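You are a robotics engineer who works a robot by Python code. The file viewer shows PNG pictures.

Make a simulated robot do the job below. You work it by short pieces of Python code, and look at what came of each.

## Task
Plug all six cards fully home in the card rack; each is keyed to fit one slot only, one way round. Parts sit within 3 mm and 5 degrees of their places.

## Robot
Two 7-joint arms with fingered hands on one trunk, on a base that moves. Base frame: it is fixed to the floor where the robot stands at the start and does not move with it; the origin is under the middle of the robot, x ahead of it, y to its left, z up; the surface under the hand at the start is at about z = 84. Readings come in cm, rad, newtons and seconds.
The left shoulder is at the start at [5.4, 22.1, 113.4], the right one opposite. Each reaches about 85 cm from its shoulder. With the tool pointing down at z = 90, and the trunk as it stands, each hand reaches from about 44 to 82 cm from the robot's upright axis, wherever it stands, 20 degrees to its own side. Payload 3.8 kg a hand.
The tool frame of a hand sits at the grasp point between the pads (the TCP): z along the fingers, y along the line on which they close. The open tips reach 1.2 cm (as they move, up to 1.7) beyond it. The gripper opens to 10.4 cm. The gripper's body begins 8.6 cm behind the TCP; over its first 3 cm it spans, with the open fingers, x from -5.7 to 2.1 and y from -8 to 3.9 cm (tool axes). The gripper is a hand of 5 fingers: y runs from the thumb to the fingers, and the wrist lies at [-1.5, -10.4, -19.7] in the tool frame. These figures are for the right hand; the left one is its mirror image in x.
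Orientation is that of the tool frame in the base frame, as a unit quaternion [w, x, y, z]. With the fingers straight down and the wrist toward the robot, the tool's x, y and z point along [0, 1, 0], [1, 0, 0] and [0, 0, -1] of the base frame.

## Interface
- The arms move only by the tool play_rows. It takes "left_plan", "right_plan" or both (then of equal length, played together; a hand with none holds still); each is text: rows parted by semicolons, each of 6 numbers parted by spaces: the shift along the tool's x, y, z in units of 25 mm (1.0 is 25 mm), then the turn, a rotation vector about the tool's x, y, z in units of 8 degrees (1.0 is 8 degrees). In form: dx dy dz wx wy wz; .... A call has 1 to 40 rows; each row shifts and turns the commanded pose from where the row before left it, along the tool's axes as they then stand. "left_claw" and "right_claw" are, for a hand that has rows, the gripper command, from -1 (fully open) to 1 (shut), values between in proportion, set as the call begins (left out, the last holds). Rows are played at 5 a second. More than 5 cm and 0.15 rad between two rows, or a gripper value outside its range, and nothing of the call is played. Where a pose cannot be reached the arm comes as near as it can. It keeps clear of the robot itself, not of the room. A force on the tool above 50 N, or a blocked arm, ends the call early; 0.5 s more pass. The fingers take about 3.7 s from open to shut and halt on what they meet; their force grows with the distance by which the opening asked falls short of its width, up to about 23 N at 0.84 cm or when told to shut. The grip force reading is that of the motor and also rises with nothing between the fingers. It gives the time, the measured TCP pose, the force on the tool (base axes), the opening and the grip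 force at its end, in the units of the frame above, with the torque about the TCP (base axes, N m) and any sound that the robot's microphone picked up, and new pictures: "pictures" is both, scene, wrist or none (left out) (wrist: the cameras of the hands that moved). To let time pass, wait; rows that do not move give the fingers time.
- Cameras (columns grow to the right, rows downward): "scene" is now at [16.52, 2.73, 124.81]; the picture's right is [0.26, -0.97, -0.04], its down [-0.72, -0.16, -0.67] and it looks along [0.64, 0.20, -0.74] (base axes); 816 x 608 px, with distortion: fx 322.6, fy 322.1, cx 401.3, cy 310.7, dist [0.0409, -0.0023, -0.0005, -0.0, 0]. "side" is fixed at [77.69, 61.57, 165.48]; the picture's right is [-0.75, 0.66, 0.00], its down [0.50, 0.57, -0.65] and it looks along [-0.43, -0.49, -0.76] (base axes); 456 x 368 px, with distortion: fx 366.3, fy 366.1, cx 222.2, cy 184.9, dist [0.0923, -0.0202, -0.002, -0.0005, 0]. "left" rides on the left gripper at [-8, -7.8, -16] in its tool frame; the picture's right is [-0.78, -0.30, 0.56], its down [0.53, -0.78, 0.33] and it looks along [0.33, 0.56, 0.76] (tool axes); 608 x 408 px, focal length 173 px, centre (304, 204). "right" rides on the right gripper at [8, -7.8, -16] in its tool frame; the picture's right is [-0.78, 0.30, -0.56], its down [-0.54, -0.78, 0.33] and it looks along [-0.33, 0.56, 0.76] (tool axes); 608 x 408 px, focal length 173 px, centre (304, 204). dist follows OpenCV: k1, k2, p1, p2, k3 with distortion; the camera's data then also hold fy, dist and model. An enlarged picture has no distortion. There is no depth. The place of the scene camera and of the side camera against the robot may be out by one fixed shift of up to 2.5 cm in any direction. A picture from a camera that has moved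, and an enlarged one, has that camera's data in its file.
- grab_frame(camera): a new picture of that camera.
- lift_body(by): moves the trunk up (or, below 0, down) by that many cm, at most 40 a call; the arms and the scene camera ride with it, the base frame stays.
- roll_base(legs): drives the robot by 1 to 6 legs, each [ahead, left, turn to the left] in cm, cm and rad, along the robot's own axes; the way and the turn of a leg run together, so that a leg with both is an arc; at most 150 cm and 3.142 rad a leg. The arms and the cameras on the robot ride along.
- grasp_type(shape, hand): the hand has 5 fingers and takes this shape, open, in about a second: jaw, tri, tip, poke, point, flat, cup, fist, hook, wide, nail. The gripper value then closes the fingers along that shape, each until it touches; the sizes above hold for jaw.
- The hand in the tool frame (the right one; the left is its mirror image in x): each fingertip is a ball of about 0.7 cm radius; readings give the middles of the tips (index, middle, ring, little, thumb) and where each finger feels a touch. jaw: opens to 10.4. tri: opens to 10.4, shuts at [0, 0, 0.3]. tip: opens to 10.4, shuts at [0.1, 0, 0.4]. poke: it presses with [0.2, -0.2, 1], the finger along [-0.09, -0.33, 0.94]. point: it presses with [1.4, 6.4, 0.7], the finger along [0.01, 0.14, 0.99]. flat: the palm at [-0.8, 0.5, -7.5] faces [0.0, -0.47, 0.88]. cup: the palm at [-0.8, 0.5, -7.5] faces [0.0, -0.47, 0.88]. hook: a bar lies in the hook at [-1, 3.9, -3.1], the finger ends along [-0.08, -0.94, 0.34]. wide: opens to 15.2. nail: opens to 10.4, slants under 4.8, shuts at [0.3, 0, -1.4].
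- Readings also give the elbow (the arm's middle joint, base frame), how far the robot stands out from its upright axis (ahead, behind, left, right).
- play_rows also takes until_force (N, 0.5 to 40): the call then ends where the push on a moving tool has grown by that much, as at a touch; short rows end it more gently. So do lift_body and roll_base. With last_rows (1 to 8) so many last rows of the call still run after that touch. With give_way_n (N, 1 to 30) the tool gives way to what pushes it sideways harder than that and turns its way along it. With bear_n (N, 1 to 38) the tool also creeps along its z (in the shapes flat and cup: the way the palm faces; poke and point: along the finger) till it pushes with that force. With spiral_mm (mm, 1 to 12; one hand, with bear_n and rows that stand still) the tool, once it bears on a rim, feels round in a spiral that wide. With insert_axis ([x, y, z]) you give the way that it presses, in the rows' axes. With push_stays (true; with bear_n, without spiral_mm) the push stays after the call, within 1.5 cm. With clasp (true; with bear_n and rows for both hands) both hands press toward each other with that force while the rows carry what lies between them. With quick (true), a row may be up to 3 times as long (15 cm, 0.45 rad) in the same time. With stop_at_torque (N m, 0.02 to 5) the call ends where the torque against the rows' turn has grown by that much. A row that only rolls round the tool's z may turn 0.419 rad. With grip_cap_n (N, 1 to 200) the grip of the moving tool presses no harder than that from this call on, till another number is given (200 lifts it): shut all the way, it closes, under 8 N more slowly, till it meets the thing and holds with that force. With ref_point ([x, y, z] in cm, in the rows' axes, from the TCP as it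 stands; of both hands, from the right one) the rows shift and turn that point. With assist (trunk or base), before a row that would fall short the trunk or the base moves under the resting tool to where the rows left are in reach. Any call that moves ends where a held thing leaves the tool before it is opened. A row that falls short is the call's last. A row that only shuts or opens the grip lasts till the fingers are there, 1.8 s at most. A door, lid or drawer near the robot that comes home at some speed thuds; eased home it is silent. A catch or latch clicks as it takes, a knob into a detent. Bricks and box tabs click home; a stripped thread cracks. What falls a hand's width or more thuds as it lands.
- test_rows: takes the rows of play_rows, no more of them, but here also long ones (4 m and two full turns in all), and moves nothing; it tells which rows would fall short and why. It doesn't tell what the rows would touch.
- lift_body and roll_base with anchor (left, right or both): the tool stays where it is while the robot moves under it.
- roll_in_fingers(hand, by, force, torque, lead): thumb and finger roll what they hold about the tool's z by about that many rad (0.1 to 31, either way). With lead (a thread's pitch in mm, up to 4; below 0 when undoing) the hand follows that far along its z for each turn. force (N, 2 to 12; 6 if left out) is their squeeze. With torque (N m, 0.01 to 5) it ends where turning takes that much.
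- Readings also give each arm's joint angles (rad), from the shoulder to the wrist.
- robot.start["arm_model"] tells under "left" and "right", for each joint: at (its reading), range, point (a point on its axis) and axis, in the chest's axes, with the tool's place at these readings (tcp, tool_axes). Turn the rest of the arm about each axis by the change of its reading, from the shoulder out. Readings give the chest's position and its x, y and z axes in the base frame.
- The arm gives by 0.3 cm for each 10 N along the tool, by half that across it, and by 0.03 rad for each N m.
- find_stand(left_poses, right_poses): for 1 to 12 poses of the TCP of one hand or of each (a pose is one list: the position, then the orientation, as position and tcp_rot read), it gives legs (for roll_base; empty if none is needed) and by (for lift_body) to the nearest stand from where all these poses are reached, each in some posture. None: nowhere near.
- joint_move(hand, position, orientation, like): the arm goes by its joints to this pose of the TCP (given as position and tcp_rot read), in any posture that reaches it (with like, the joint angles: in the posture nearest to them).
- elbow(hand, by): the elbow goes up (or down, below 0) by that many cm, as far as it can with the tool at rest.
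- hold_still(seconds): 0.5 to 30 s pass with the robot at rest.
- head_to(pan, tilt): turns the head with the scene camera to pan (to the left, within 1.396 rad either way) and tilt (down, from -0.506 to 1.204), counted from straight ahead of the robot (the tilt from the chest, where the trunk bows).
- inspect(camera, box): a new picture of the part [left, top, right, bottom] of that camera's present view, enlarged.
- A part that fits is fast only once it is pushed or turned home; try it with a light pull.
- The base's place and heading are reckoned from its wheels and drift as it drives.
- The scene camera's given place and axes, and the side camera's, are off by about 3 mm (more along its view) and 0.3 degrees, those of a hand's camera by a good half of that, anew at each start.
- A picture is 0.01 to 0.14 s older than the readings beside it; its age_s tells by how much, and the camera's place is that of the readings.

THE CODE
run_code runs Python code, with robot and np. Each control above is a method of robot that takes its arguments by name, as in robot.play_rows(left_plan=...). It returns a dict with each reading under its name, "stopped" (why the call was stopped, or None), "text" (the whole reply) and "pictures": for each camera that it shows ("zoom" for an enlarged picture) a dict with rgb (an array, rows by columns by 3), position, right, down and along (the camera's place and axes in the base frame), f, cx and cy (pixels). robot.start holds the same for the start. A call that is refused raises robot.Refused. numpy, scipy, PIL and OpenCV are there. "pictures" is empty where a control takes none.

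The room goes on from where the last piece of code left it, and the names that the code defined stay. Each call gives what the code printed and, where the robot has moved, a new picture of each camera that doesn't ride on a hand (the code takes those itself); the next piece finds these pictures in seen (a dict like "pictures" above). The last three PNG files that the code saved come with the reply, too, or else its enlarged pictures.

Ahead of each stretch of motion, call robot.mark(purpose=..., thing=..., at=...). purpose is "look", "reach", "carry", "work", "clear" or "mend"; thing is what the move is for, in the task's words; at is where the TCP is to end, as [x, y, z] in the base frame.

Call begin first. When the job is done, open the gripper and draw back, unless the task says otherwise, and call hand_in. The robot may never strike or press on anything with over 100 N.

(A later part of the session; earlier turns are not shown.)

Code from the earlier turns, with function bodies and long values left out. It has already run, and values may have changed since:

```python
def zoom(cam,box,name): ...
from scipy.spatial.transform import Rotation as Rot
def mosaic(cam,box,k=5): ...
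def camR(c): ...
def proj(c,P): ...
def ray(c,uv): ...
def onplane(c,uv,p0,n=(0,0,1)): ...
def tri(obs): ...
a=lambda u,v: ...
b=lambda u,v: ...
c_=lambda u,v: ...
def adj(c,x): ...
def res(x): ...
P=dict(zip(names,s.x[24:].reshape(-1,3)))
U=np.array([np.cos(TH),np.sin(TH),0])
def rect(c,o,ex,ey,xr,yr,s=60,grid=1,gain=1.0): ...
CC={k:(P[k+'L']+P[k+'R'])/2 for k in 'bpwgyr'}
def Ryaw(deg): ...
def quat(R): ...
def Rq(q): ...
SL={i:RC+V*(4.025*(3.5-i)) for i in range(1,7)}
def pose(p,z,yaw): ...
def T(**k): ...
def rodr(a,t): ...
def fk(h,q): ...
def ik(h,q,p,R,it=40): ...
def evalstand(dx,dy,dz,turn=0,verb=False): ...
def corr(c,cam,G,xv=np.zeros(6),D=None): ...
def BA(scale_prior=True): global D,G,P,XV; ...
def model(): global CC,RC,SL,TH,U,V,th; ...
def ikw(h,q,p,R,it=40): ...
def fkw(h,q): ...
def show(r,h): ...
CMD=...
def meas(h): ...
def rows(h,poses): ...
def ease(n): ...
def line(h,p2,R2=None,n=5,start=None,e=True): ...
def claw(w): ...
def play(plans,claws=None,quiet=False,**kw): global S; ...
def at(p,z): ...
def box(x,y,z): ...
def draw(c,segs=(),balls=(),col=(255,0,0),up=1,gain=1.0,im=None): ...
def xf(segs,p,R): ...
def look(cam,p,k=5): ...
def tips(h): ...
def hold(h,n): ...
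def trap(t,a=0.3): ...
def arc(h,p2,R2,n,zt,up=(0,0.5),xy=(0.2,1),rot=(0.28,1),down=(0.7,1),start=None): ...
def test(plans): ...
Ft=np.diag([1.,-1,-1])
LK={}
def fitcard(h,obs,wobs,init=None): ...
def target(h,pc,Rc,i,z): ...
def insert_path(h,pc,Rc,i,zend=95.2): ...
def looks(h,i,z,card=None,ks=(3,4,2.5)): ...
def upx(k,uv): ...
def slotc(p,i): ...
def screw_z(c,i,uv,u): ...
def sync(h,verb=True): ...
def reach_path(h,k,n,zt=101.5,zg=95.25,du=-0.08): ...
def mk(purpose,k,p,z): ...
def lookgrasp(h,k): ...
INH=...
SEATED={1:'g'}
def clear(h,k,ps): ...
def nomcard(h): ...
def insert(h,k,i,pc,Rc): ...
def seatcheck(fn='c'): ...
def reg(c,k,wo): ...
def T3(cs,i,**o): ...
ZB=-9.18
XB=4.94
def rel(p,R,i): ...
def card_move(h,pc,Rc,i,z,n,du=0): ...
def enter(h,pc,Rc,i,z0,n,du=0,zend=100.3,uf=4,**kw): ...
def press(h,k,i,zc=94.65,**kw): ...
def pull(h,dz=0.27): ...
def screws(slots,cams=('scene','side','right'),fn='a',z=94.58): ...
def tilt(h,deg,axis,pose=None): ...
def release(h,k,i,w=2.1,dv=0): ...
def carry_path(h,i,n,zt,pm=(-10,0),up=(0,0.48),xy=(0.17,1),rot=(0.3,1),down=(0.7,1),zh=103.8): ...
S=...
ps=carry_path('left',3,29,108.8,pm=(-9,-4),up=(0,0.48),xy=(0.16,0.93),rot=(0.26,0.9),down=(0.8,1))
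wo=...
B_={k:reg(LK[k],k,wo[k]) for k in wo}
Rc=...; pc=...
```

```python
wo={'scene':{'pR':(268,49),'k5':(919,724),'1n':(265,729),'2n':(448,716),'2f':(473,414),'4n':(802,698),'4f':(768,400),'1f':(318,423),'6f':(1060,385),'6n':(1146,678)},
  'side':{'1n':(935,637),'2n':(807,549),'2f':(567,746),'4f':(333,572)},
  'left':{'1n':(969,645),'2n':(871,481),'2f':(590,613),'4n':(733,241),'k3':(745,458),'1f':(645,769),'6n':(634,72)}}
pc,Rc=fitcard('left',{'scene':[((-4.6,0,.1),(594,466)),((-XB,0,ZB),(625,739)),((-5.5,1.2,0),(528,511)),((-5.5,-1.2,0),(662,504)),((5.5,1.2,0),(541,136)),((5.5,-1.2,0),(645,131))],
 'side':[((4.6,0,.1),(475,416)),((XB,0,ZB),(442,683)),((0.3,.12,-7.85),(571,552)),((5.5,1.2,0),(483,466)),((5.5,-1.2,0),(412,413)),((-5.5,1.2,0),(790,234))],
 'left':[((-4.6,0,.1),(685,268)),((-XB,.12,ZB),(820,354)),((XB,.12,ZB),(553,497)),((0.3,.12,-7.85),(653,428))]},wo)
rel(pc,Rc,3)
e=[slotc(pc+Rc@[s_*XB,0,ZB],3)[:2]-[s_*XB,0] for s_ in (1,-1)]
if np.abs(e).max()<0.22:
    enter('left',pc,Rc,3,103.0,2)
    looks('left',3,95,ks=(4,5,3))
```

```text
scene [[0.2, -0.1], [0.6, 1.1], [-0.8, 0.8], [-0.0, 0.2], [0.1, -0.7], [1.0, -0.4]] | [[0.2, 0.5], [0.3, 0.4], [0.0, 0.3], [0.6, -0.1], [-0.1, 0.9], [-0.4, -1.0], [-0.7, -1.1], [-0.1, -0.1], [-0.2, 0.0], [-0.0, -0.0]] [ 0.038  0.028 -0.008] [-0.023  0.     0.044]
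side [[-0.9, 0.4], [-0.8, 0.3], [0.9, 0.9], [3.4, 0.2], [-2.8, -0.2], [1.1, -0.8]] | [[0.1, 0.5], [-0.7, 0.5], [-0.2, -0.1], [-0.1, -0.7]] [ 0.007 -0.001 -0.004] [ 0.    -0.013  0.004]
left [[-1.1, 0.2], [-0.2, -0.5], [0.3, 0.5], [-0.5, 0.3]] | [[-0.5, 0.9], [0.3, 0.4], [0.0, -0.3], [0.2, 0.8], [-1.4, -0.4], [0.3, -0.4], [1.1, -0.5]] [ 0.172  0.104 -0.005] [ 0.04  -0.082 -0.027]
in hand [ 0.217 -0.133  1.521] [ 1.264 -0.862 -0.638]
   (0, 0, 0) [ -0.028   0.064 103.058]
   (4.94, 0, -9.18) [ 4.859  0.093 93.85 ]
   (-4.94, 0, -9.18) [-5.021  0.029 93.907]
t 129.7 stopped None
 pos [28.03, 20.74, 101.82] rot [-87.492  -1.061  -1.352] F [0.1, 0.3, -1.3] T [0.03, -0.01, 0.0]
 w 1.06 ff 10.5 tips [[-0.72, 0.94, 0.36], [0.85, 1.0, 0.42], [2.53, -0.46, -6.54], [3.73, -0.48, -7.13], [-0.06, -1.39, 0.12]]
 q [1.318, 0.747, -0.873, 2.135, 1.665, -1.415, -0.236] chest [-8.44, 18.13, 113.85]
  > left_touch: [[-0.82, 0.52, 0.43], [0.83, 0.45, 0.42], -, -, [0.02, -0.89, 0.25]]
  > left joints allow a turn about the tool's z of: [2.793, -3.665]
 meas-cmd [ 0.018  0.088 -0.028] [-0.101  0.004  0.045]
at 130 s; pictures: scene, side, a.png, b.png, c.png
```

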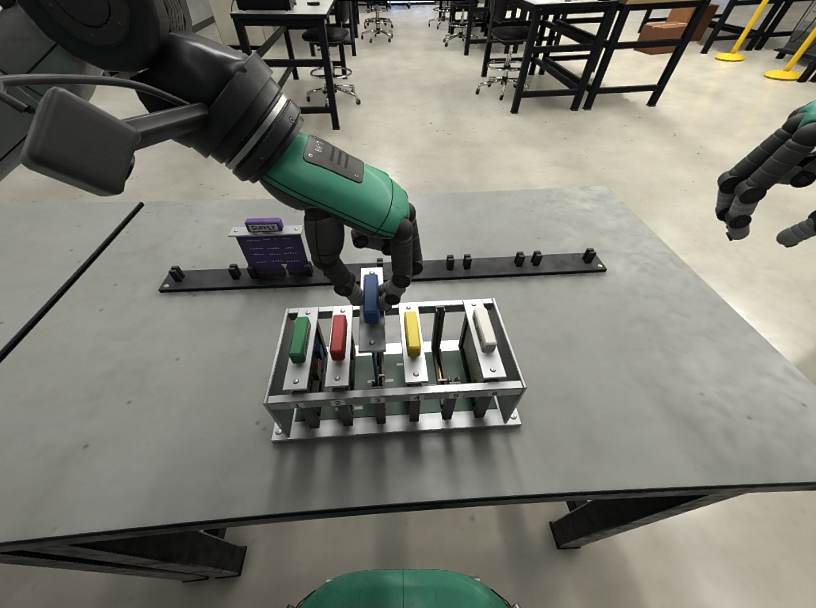

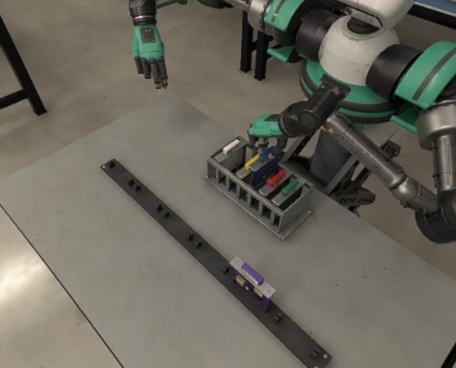

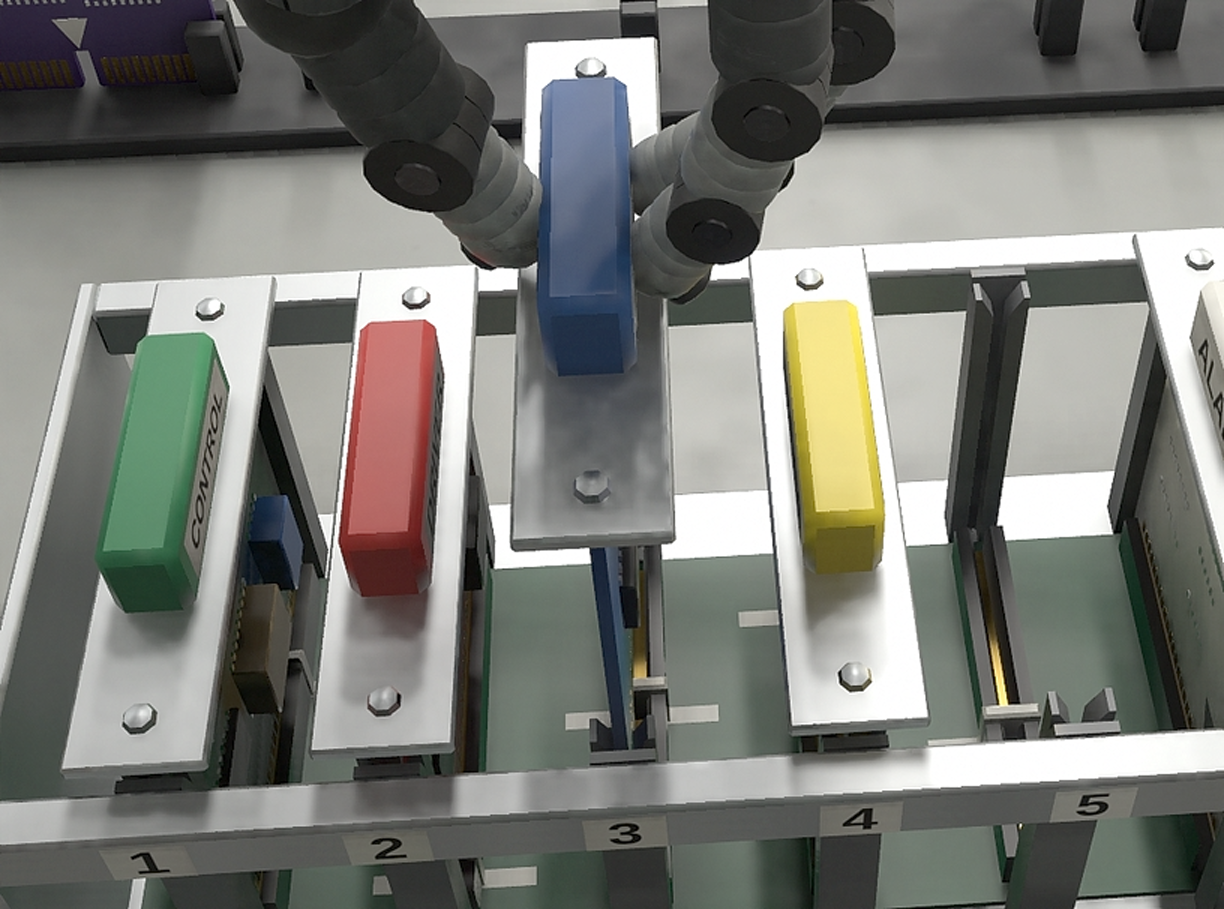

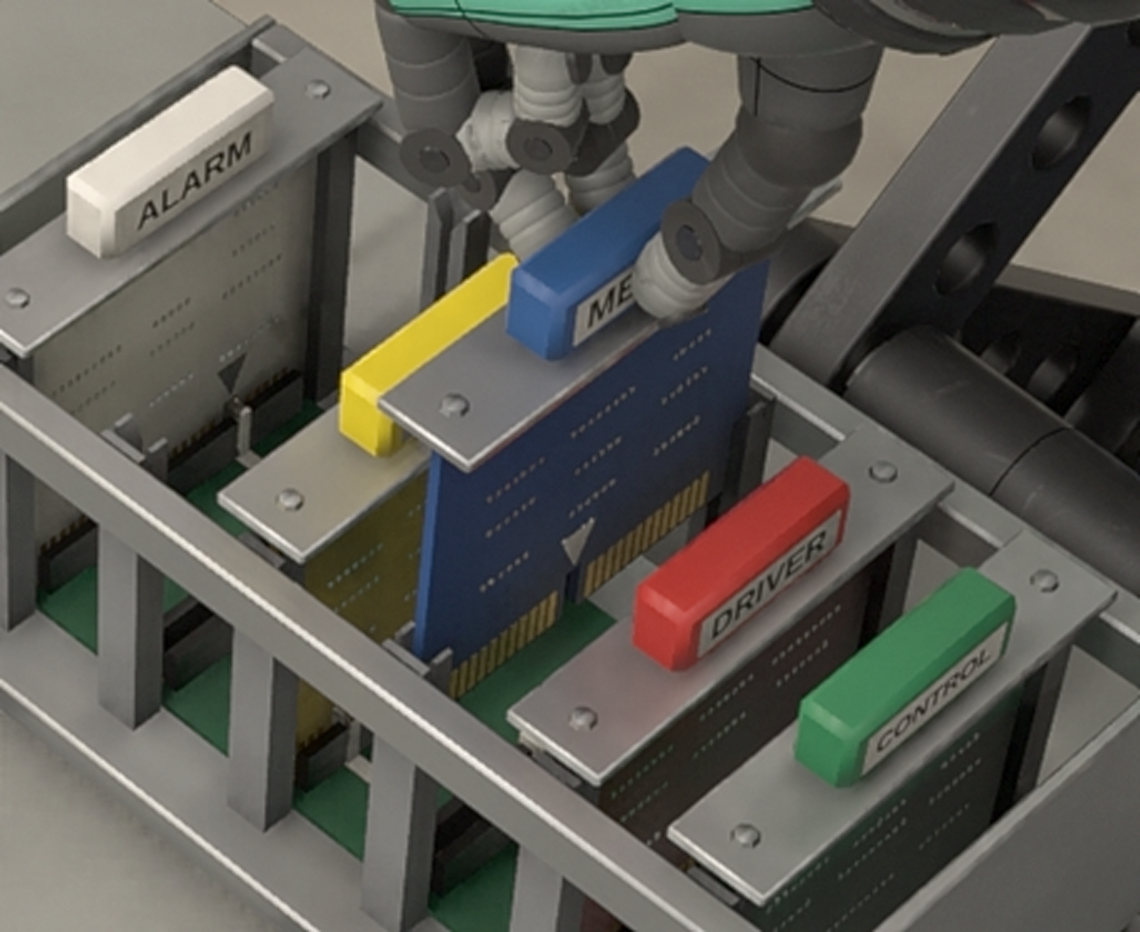

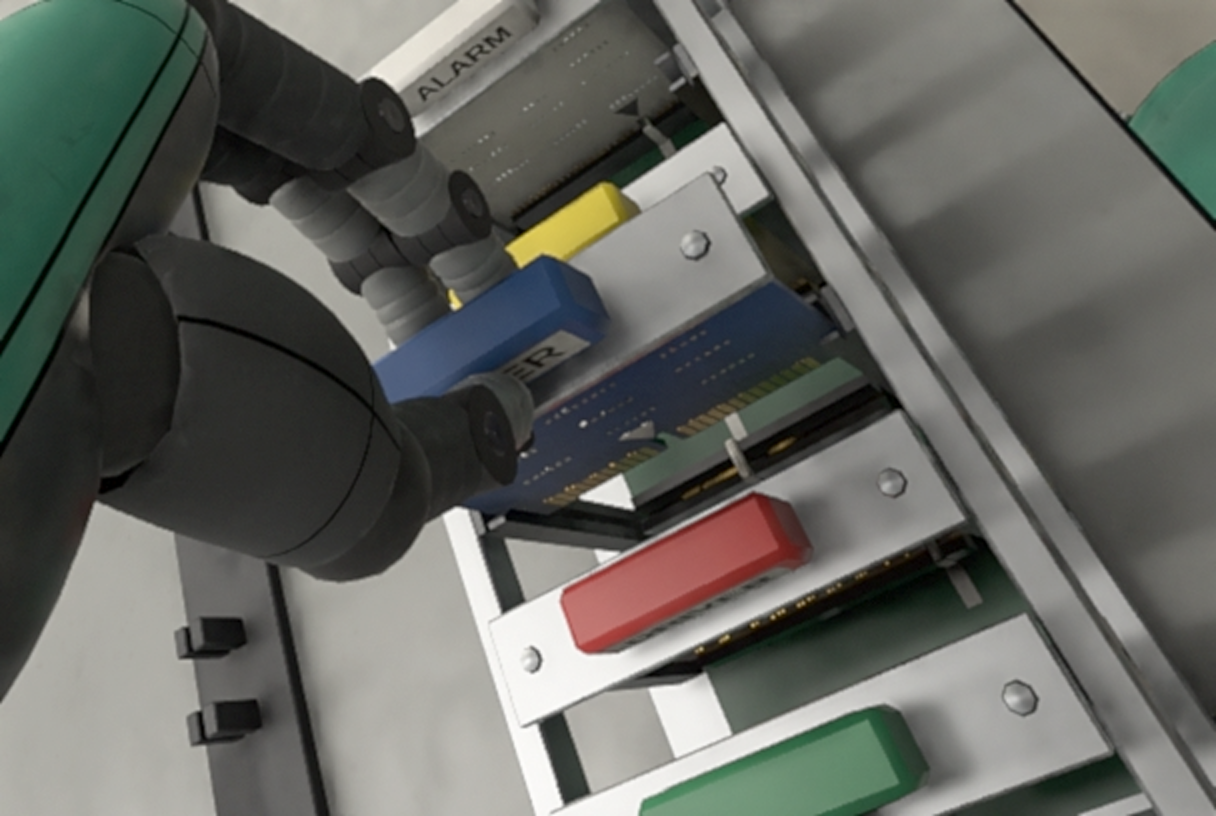

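```python
def press(h,k,i,zc=94.65,lean=0,**kw):
    mk('work',k,SL[i],95.9)
    p,R=CMD[h];z=p[2];ps=[]
    while z>zc+1e-6:
        z=max(z-(0.48 if z>97.3 else 0.3),zc)
        ps.append(tilt(h,lean*float(np.clip((100.3-z)/3.2,0,1)),U,(at(p,z),R)))
    ps+=[ps[-1]]*2
    if 'every row is in reach' not in test({h:ps}): return
    play({h:ps},until_force=28,**kw)
    if S['stopped']: sync(h)
press('left','b',3,zc=94.75,lean=-3,grip_cap_n=15)
screws([3,4],('scene','side','left'))
```

```text
every row is in reach
left fingertips at the last pose, as now bent (base frame): [[27.2, 19.6, 94.4], [28.8, 19.6, 94.4], [30.3, 21.6, 101.2], [31.5, 21.8, 101.8], [27.9, 22.0, 94.4]]
t 133.9 stopped None
 pos [27.94, 20.55, 95.92] rot [-87.436  -1.825  -4.659] F [-1.0, 2.3, 23.0] T [-0.01, 0.0, -0.01]
 w 0.95 ff 15.0 tips [[-0.82, 0.95, 0.4], [0.89, 0.93, 0.43], [2.53, -0.46, -6.54], [3.73, -0.48, -7.13], [-0.06, -1.39, 0.12]]
 q [1.141, 0.824, -0.902, 2.183, 1.573, -1.26, -0.339] chest [-8.74, 18.15, 113.99]
  > left_touch: [[-0.76, 0.55, 0.26], [0.89, 0.51, 0.21], -, -, [0.06, -0.95, 0.3]]
  > left joints allow a turn about the tool's z of: [2.967, -2.793]
  > heard: snap
 meas-cmd [-0.071 -0.118  1.163] [-0.416 -0.581  0.155]
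at 134 s; pictures: scene, side, a.png
```

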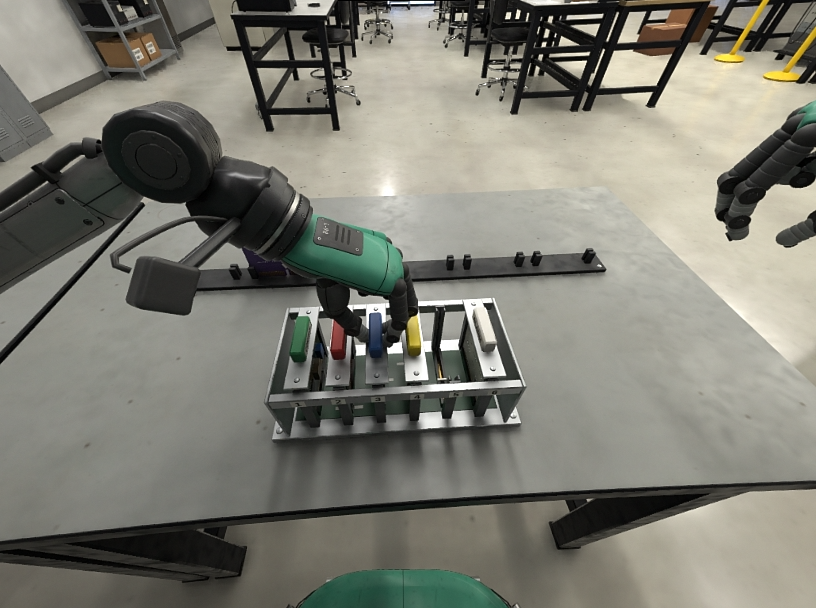

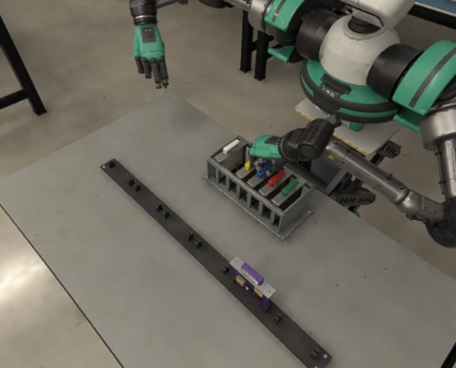

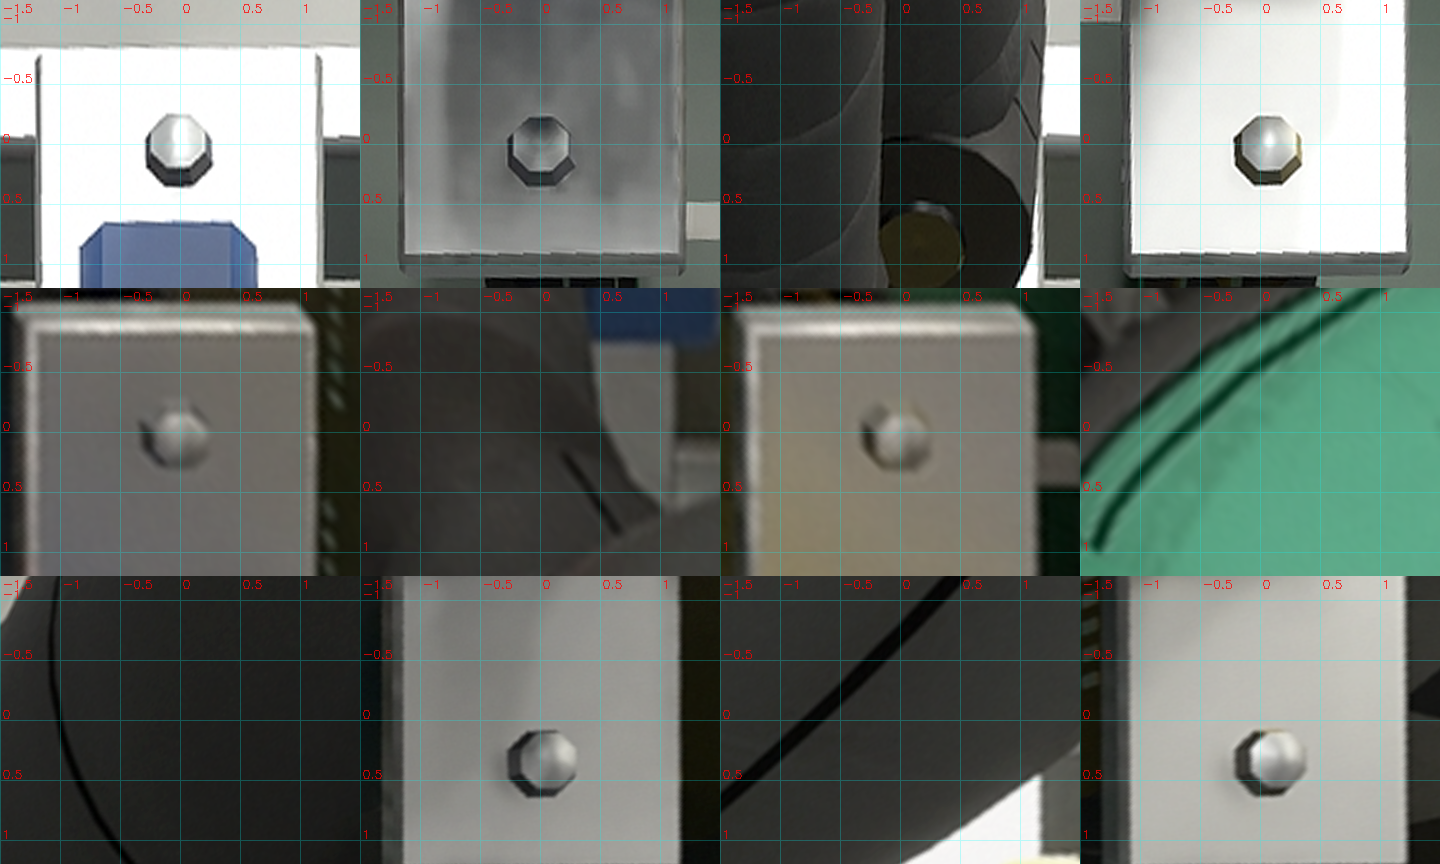

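```python
SEATED[3]='b'
z0=meas('left')[0][2]
pull('left',0.36)
if meas('left')[0][2]<z0+0.35 and S['left_contact_force'][2]<-2 and release('left','b',3,w=1.75,dv=0.1):
    mk('reach','p',CC['p'],95.45)
    ps=reach_path('left','p',25,zg=95.45,du=0.0)
    if 'every row is in reach' in test({'left':ps}):
        play({'left':ps},{'left':claw(2.15)});lookgrasp('left','p');screws([3,4],('scene','side'),'b')
```

```text
t 135.2 stopped None
 pos [27.98, 20.69, 96.08] rot [-87.527  -1.353  -4.213] F [-0.2, 0.2, -5.3] T [0.02, 0.03, -0.01]
 w 0.86 ff 15.1 tips [[-0.8, 0.94, 0.4], [0.89, 0.93, 0.43], [2.53, -0.46, -6.54], [3.73, -0.48, -7.13], [-0.05, -1.38, 0.34]]
 q [1.152, 0.817, -0.901, 2.18, 1.581, -1.279, -0.328] chest [-8.58, 18.04, 113.81]
  > left_touch: [[-0.82, 0.5, 0.31], [0.99, 0.53, 0.36], -, -, [0.0, -0.87, 0.34]]
  > left joints allow a turn about the tool's z of: [2.967, -3.665]
 meas-cmd [-0.031  0.022 -0.2  ] [ 0.033 -0.117  0.028]
t 137.2 stopped None
 pos [28.06, 20.79, 96.4] rot [-87.528  -1.355  -4.327] F [-1.1, -0.4, 1.2] T [-0.01, 0.0, 0.01]
 w 1.64 ff 0.1 tips [[-0.89, 1.42, 0.35], [0.89, 1.49, 0.37], [2.53, -0.46, -6.54], [3.73, -0.48, -7.13], [0.01, -1.72, 0.35]]
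 q [1.155, 0.817, -0.895, 2.178, 1.588, -1.281, -0.328] chest [-8.61, 18.04, 113.83]
  > left_touch: [-, [0.88, 3.22, 0.21], -, -, -]
  > left joints allow a turn about the tool's z of: [2.967, -3.665]
 meas-cmd [ 0.055  0.022 -0.08 ] [-0.081 -0.12   0.026]
every row is in reach
left fingertips at the last pose, as now bent (base frame): [[51.8, 38.2, 95.0], [51.8, 40.0, 95.0], [49.8, 41.5, 101.9], [49.6, 42.7, 102.5], [48.6, 38.9, 95.1]]
t 142.7 stopped None
 pos [50.35, 39.17, 95.42] rot [ 3.324 -0.171 -0.319] F [0.6, -0.1, -0.2] T [0.01, -0.04, 0.0]
 w 2.1 ff 0.1 tips [[-0.94, 1.66, 0.4], [0.95, 1.78, 0.37], [2.47, -0.73, -5.68], [3.69, -0.77, -6.19], [0.0, -1.88, 0.21]]
 q [1.295, 0.84, -0.965, 1.751, 0.855, -1.431, 0.806] chest [-8.61, 18.03, 113.84]
  > left joints allow a turn about the tool's z of: [2.094, -2.269]
 meas-cmd [-0.002  0.102 -0.03 ] [-0.32  -0.171  0.081]
at 143 s; pictures: scene, side, a.png, c.png, b.png
```

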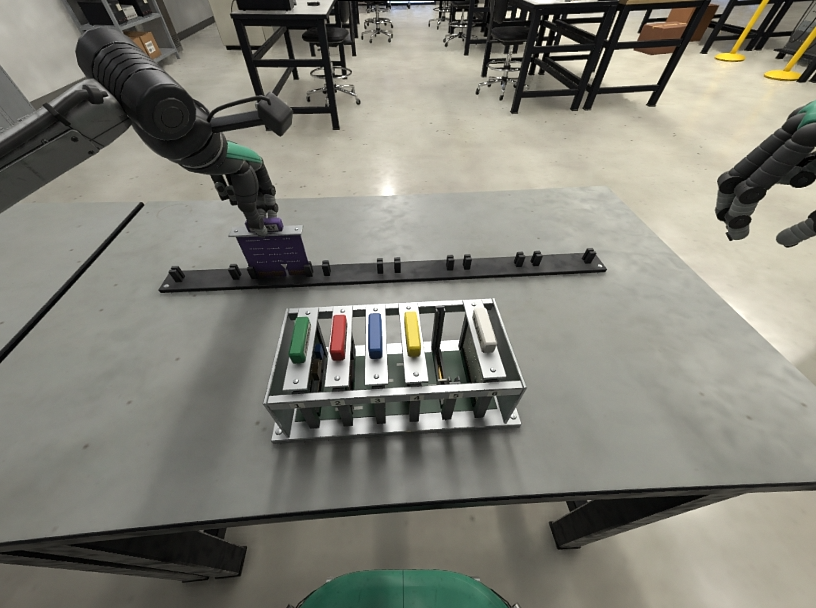

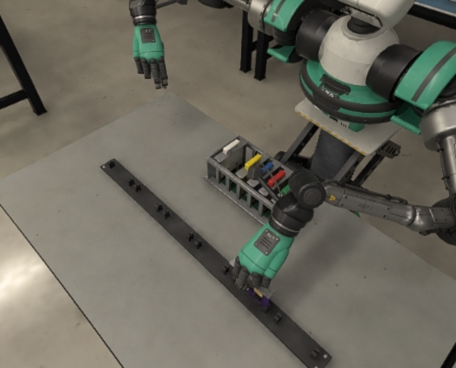

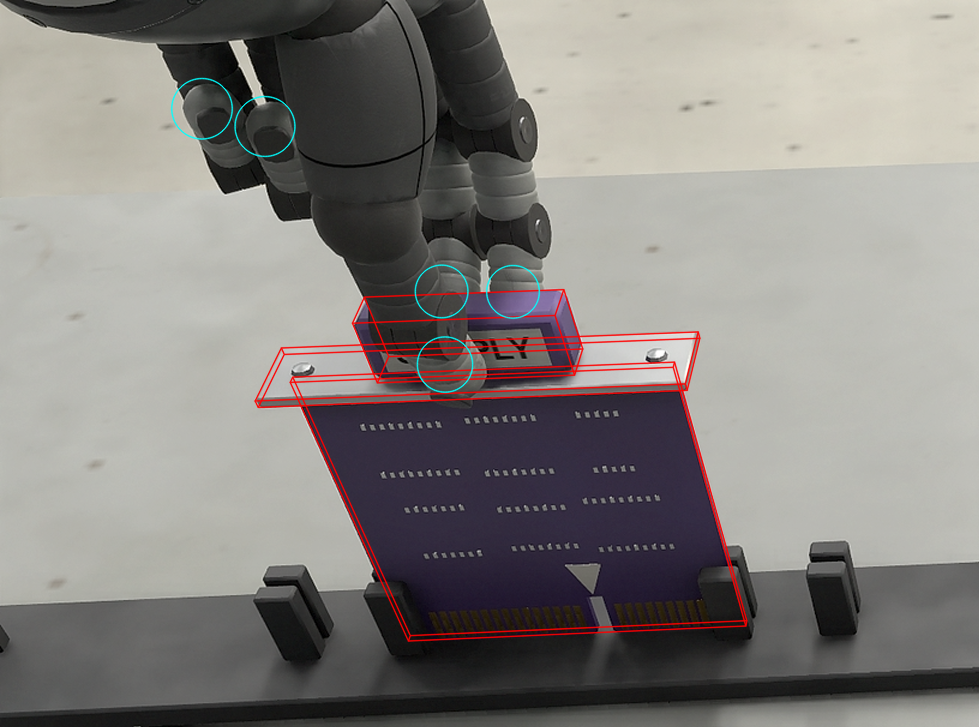

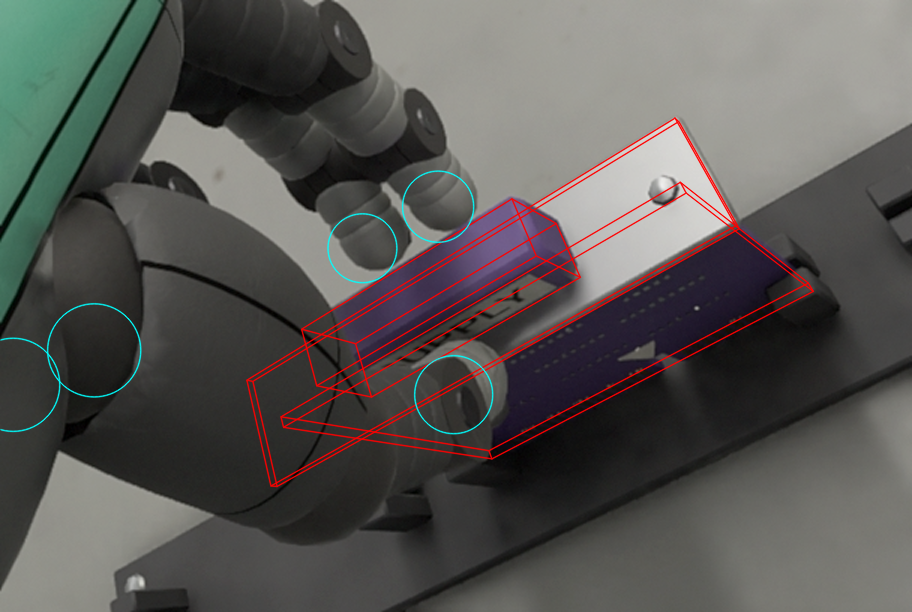

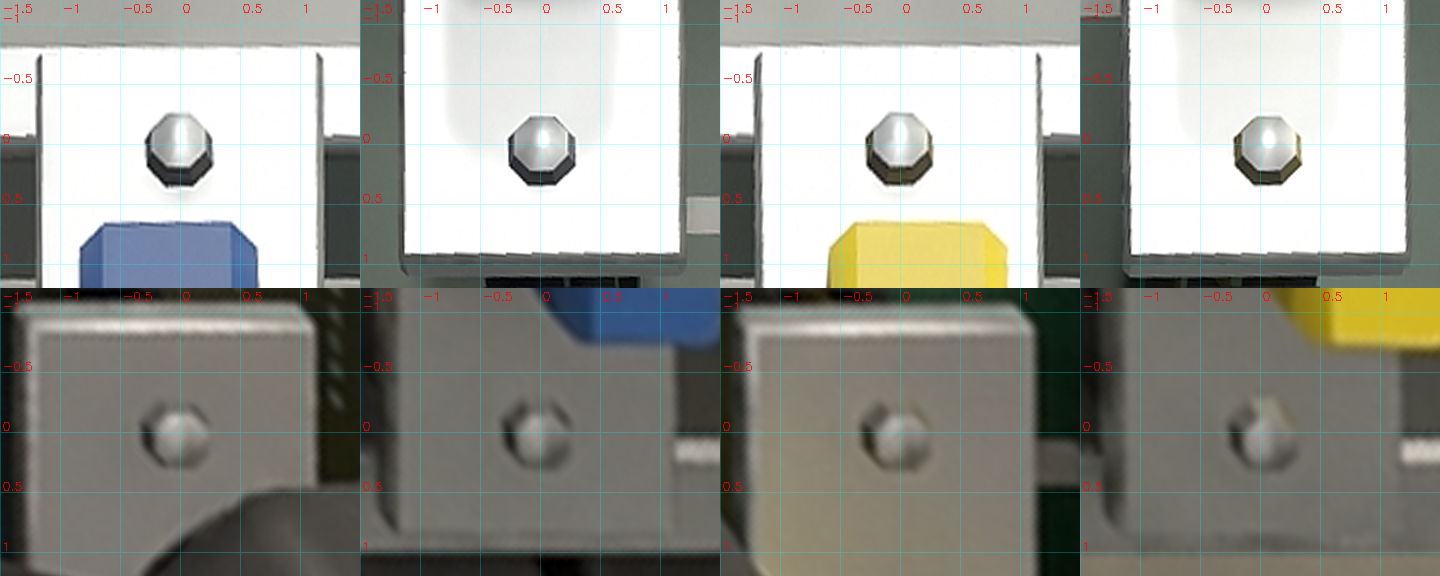

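```python
INH['left']=(np.array([0.22,-0.15,1.5]),Rot.from_rotvec(np.radians([1.4,-0.5,-0.4])).as_matrix()@Ft)
play({'left':hold('left',1)},{'left':1.0},grip_cap_n=10)
ps=carry_path('left',5,28,108.8,pm=(-7,-14),up=(0,0.48),xy=(0.17,0.93),rot=(0.24,0.9),down=(0.8,1),zh=103.7);clear('left','p',ps);r=test({'left':ps})
```

```text
t 144.2 stopped None
 pos [50.37, 39.11, 95.25] rot [ 3.324 -0.088 -0.241] F [0.1, -0.7, 0.5] T [0.03, -0.01, 0.0]
 w 0.96 ff 10.0 tips [[-0.82, 0.96, 0.4], [0.86, 0.99, 0.35], [2.37, -0.76, -6.13], [3.5, -0.79, -6.69], [0.02, -1.45, 0.24]]
 q [1.293, 0.84, -0.965, 1.749, 0.855, -1.429, 0.806] chest [-8.6, 18.03, 113.84]
  > left_touch: [[-0.79, 0.48, 0.46], [1.0, 0.51, 0.43], -, -, [0.0, -0.9, 0.28]]
  > left joints allow a turn about the tool's z of: [2.094, -2.269]
 meas-cmd [ 0.018  0.042 -0.2  ] [-0.241 -0.088  0.081]
{'rack': 0.8, 4: 2.8, '4h': 1.7, 6: 2.8, '6h': 2.5, 3: 3.6, '3h': 3.7} max step 2.4505351159202102 0.12198091803527303
[[0.0, 0.0, 0.2], [0.0, 0.0, 0.7], [0.0, 0.0, 1.6], [0.0, 0.0, 2.8], [-0.0, -0.0, 4.2], [-0.1, -0.2, 5.7], [-0.4, -0.7, 7.1], [-0.8, -1.5, 8.5], [-1.4, -2.6, 9.9]]
every row is in reach
left fingertips at the last pose, as now bent (base frame): [[27.8, 11.7, 104.8], [29.5, 11.7, 104.8], [30.8, 13.7, 111.3], [31.9, 13.9, 111.9], [28.4, 14.1, 104.8]]
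at 144 s; pictures: scene, side
```

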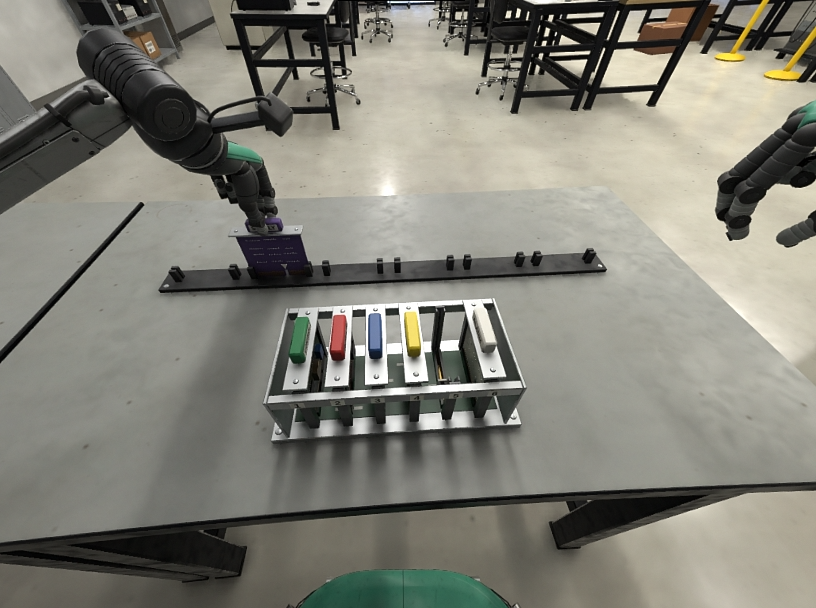

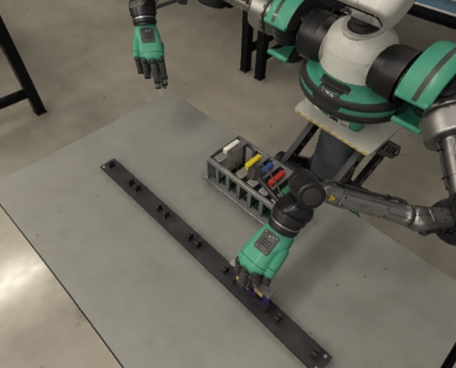

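```python
mk('carry','p',SL[5],95.9)
play({'left':ps})
looks('left',5,98,ks=(3,4,2.5))
```

```text
t 150.4 stopped None
 pos [28.58, 12.75, 105.05] rot [-86.911  -0.381  -1.365] F [0.5, -0.6, -0.5] T [-0.02, 0.0, -0.01]
 w 0.92 ff 10.2 tips [[-0.89, 1.05, 0.37], [0.86, 0.99, 0.35], [2.5, -0.43, -6.61], [3.7, -0.58, -7.12], [0.1, -1.39, 0.28]]
 q [1.412, 0.429, -0.897, 1.97, 1.543, -1.499, -0.087] chest [-8.57, 18.03, 113.76]
  > left_touch: [[-0.77, 0.49, 0.4], [0.88, 0.62, 0.38], -, -, [0.1, -0.95, 0.31]]
  > left joints allow a turn about the tool's z of: [2.618, -3.491]
 meas-cmd [ 0.077  0.023 -0.151] [0.005 0.199 0.248]
at 150 s; pictures: scene, side, a.png, b.png, c.png
```

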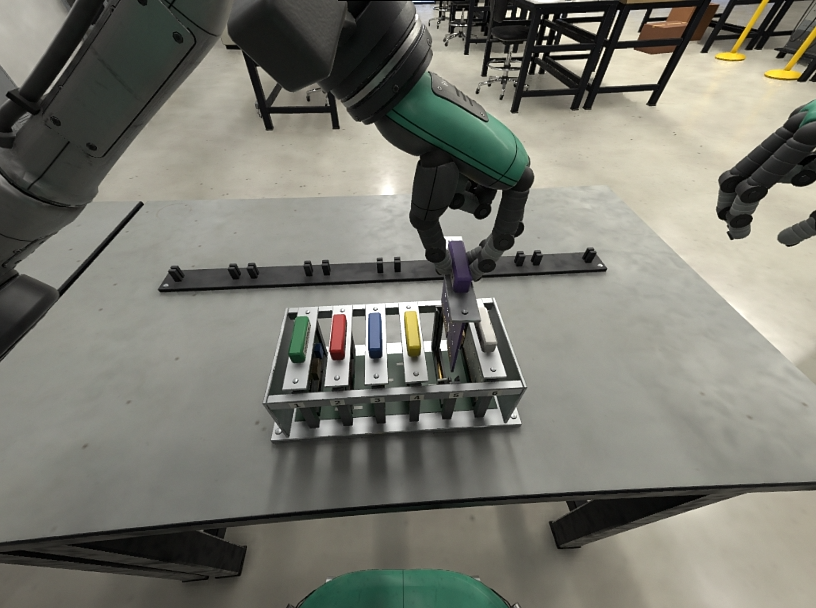

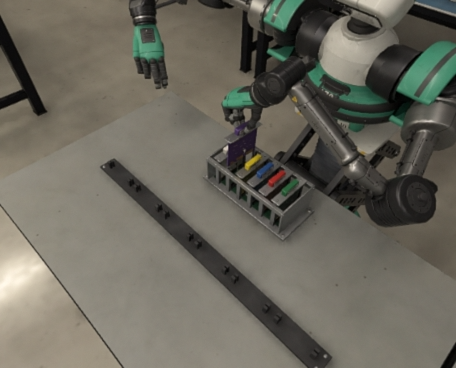

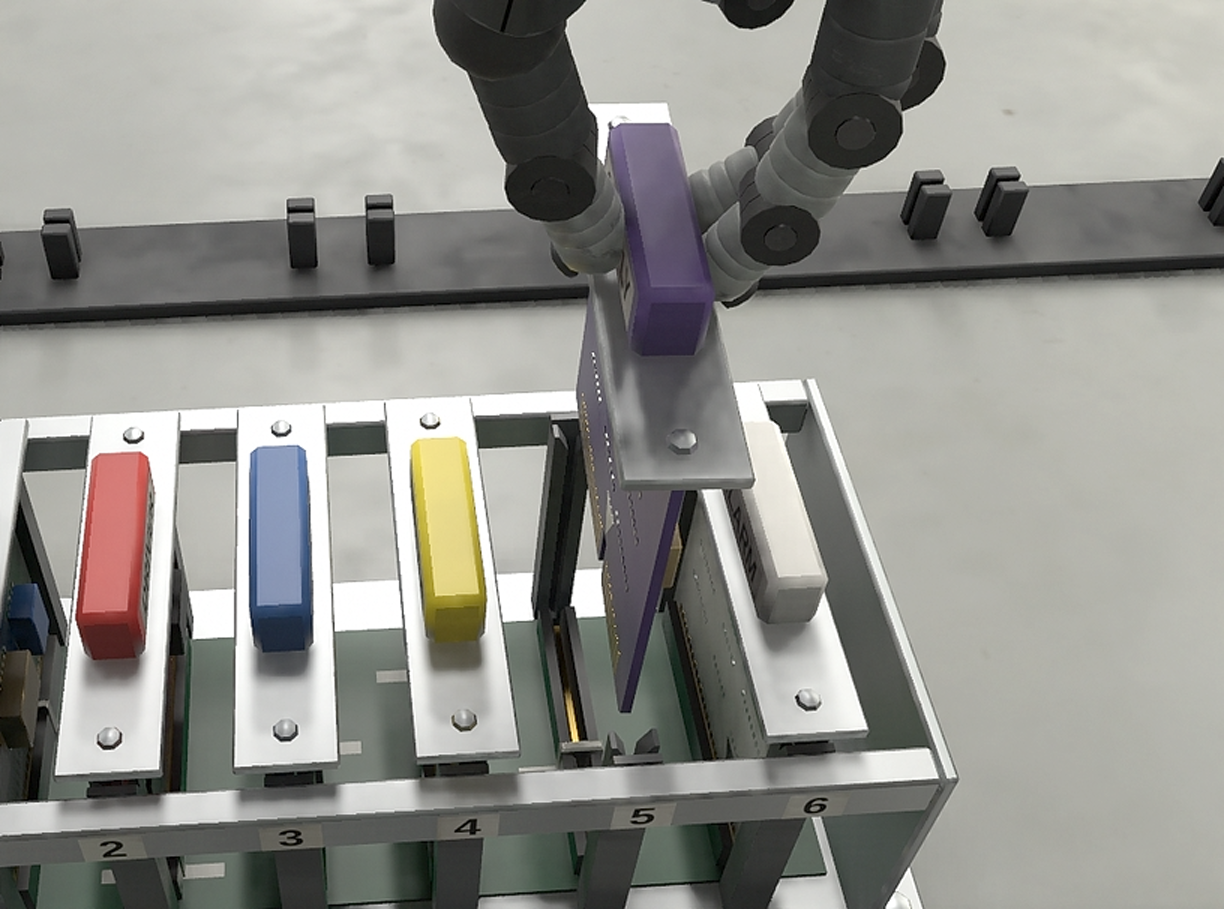

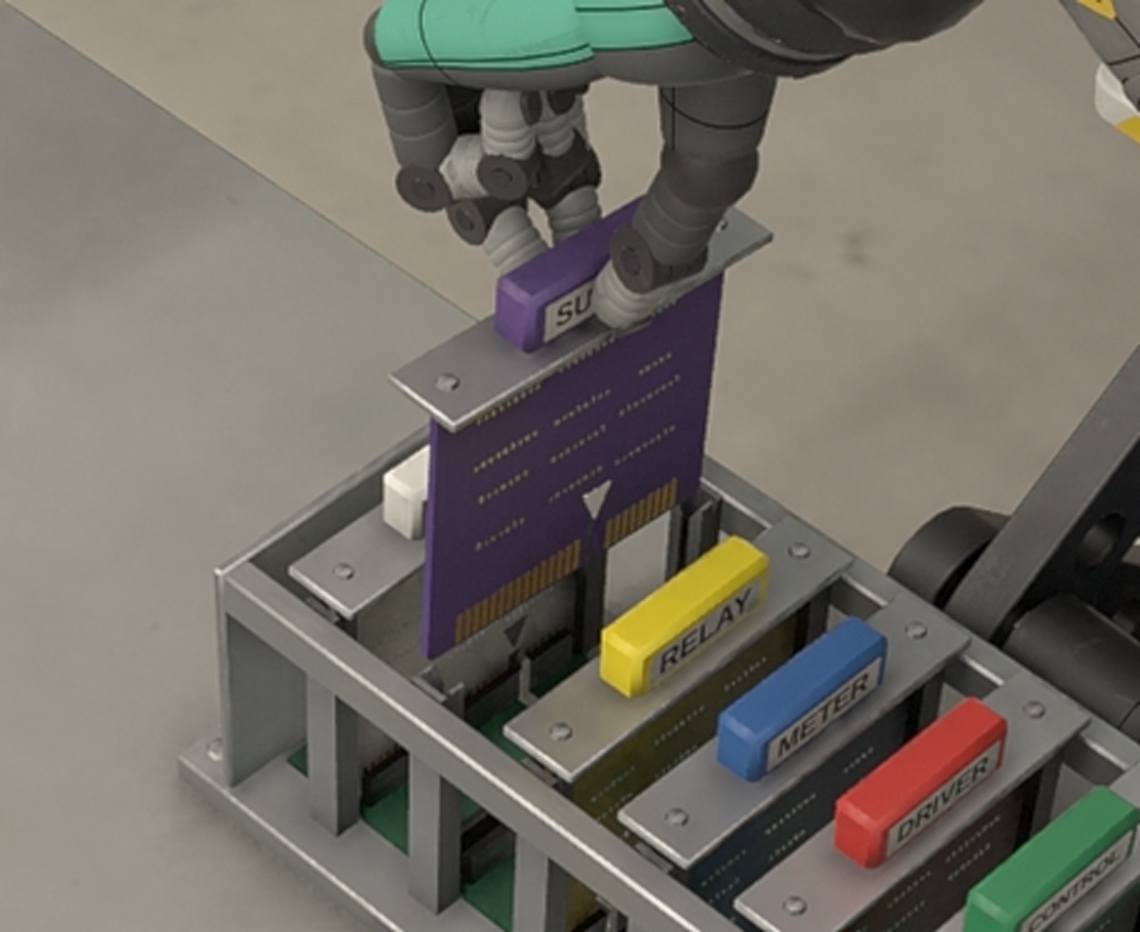

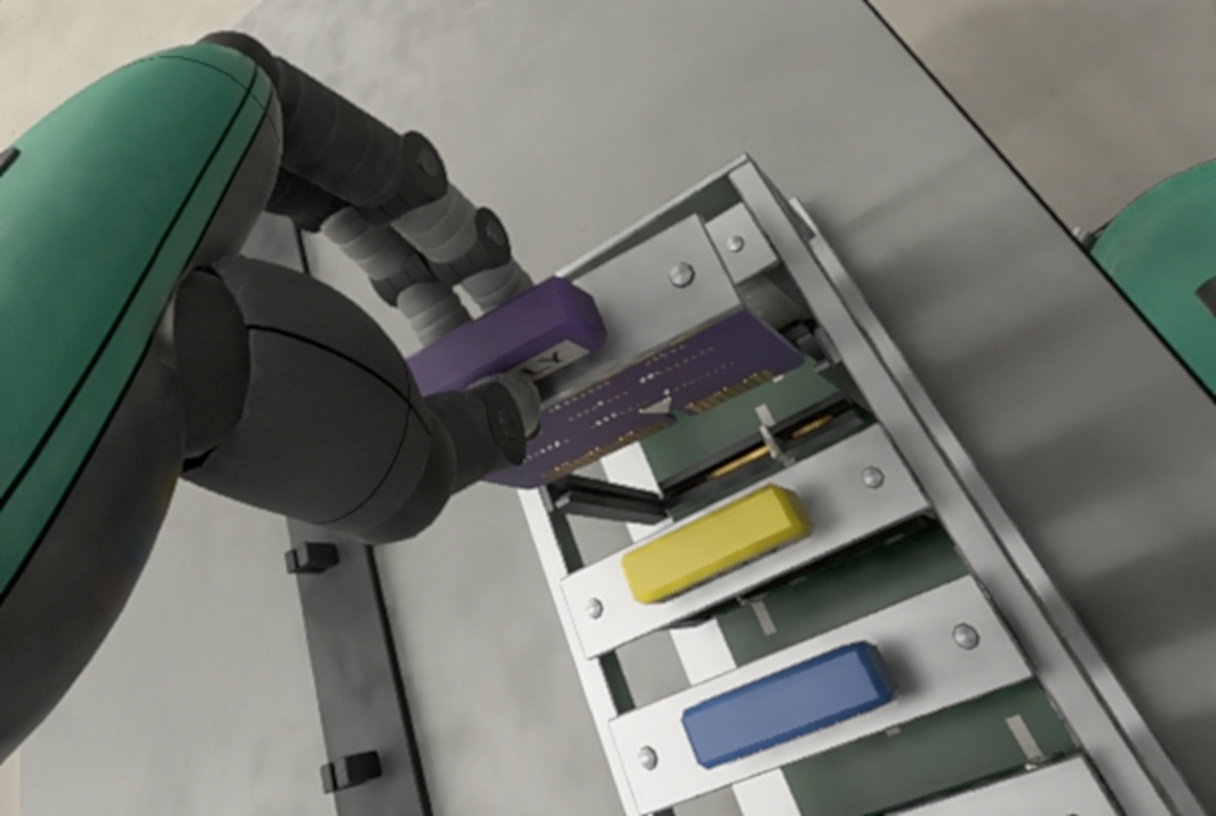

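```python
wo={'scene':{'k5':(580,745),'2n':(109,737),'2f':(134,434),'4n':(464,719),'4f':(430,420),'6n':(808,699)},
  'side':{'2n':(1035,709),'2f':(795,905),'4f':(561,731),'4n':(799,550),'6f':(344,571)},
  'left':{'4n':(873,477),'4f':(594,608),'6n':(736,243),'k5':(770,442)}}
B_={k:reg(LK[k],k,wo[k]) for k in wo}
P['3f']=T3(B_,3,scene=(281,428),side=(677,816));P['3n']=T3(B_,3,scene=(286,729),side=(917,629))
wo['left'].update({'3f':(648,758),'3n':(965,636)})
pc,Rc=fitcard('left',{'scene':[((-4.6,0,.1),(682,441)),((-XB,0,ZB),(624,712)),((-5.5,1.2,0),(622,483)),((-5.5,-1.2,0),(755,480)),((5.5,-1.2,0),(668,103))],
 'side':[((4.6,0,.1),(448,381)),((XB,0,ZB),(426,657)),((-0.9,.12,-7.85),(595,520)),((5.5,1.2,0),(451,425)),((5.5,-1.2,0),(389,374)),((-5.5,1.2,0),(774,235))],
 'left':[((-4.6,0,.1),(681,273)),((-XB,.12,ZB),(807,359)),((XB,.12,ZB),(531,489)),((-0.9,.12,-7.85),(670,412))]},wo)
rel(pc,Rc,5)
play({'left':card_move('left',pc,Rc,5,103.15,4)})
looks('left',5,98,ks=(3,4,2.5))
```

```text
[ 4.598  0.043 94.604] [[0.2, -0.1], [0.2, 0.1]]
    [-4.609  0.017 94.609] [[-0.6, 0.3], [-0.6, -0.2]]
scene [[-0.1, -1.0], [0.9, 1.2], [-0.7, 0.4], [0.6, 1.0], [0.6, 0.2]] | [[1.0, 0.3], [0.4, -0.2], [-0.2, 1.3], [-0.9, -1.2], [-1.2, -0.7], [0.2, -0.3]] [0.032 0.031 0.015] [-0.024 -0.009  0.04 ]
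side [[-0.4, -0.4], [-0.0, 0.1], [-0.5, 0.0], [2.8, 0.8], [-2.7, 0.7], [1.7, -2.2]] | [[-1.3, 0.0], [-0.2, -0.1], [0.6, -0.2], [-0.0, 1.1], [0.1, -0.2]] [ 0.004 -0.002 -0.003] [-0.001 -0.008  0.004]
left [[-0.6, 0.5], [-1.5, 3.0], [0.4, 0.2], [-0.7, -1.3]] | [[-1.0, 0.8], [-0.2, 1.1], [-0.7, 0.1], [0.4, -1.3], [-0.1, -0.4], [1.1, -0.1]] [0.254 0.123 0.051] [ 0.028 -0.1    0.061]
in hand [ 0.275 -0.19   1.331] [1.362 1.132 2.25 ]
   (0, 0, 0) [  0.126   0.064 103.716]
   (4.94, 0, -9.18) [ 5.295 -0.149 94.666]
   (-4.94, 0, -9.18) [-4.573  0.261 94.413]
t 151.7 stopped None
 pos [28.59, 12.58, 104.42] rot [-84.488   0.849  -1.417] F [0.4, -1.0, -1.9] T [-0.02, -0.01, -0.02]
 w 0.92 ff 9.6 tips [[-0.89, 1.05, 0.37], [0.86, 0.99, 0.35], [2.5, -0.43, -6.61], [3.7, -0.58, -7.12], [0.1, -1.39, 0.28]]
 q [1.4, 0.436, -0.906, 1.976, 1.525, -1.491, -0.044] chest [-8.58, 18.03, 113.76]
  > left_touch: [[-0.84, 0.46, 0.38], [0.96, 0.62, 0.46], -, -, [0.1, -0.95, 0.25]]
  > left joints allow a turn about the tool's z of: [2.793, -3.491]
 meas-cmd [ 0.127 -0.077 -0.147] [ 0.028 -0.075  0.135]
at 152 s; pictures: scene, side, a.png, b.png, c.png
```

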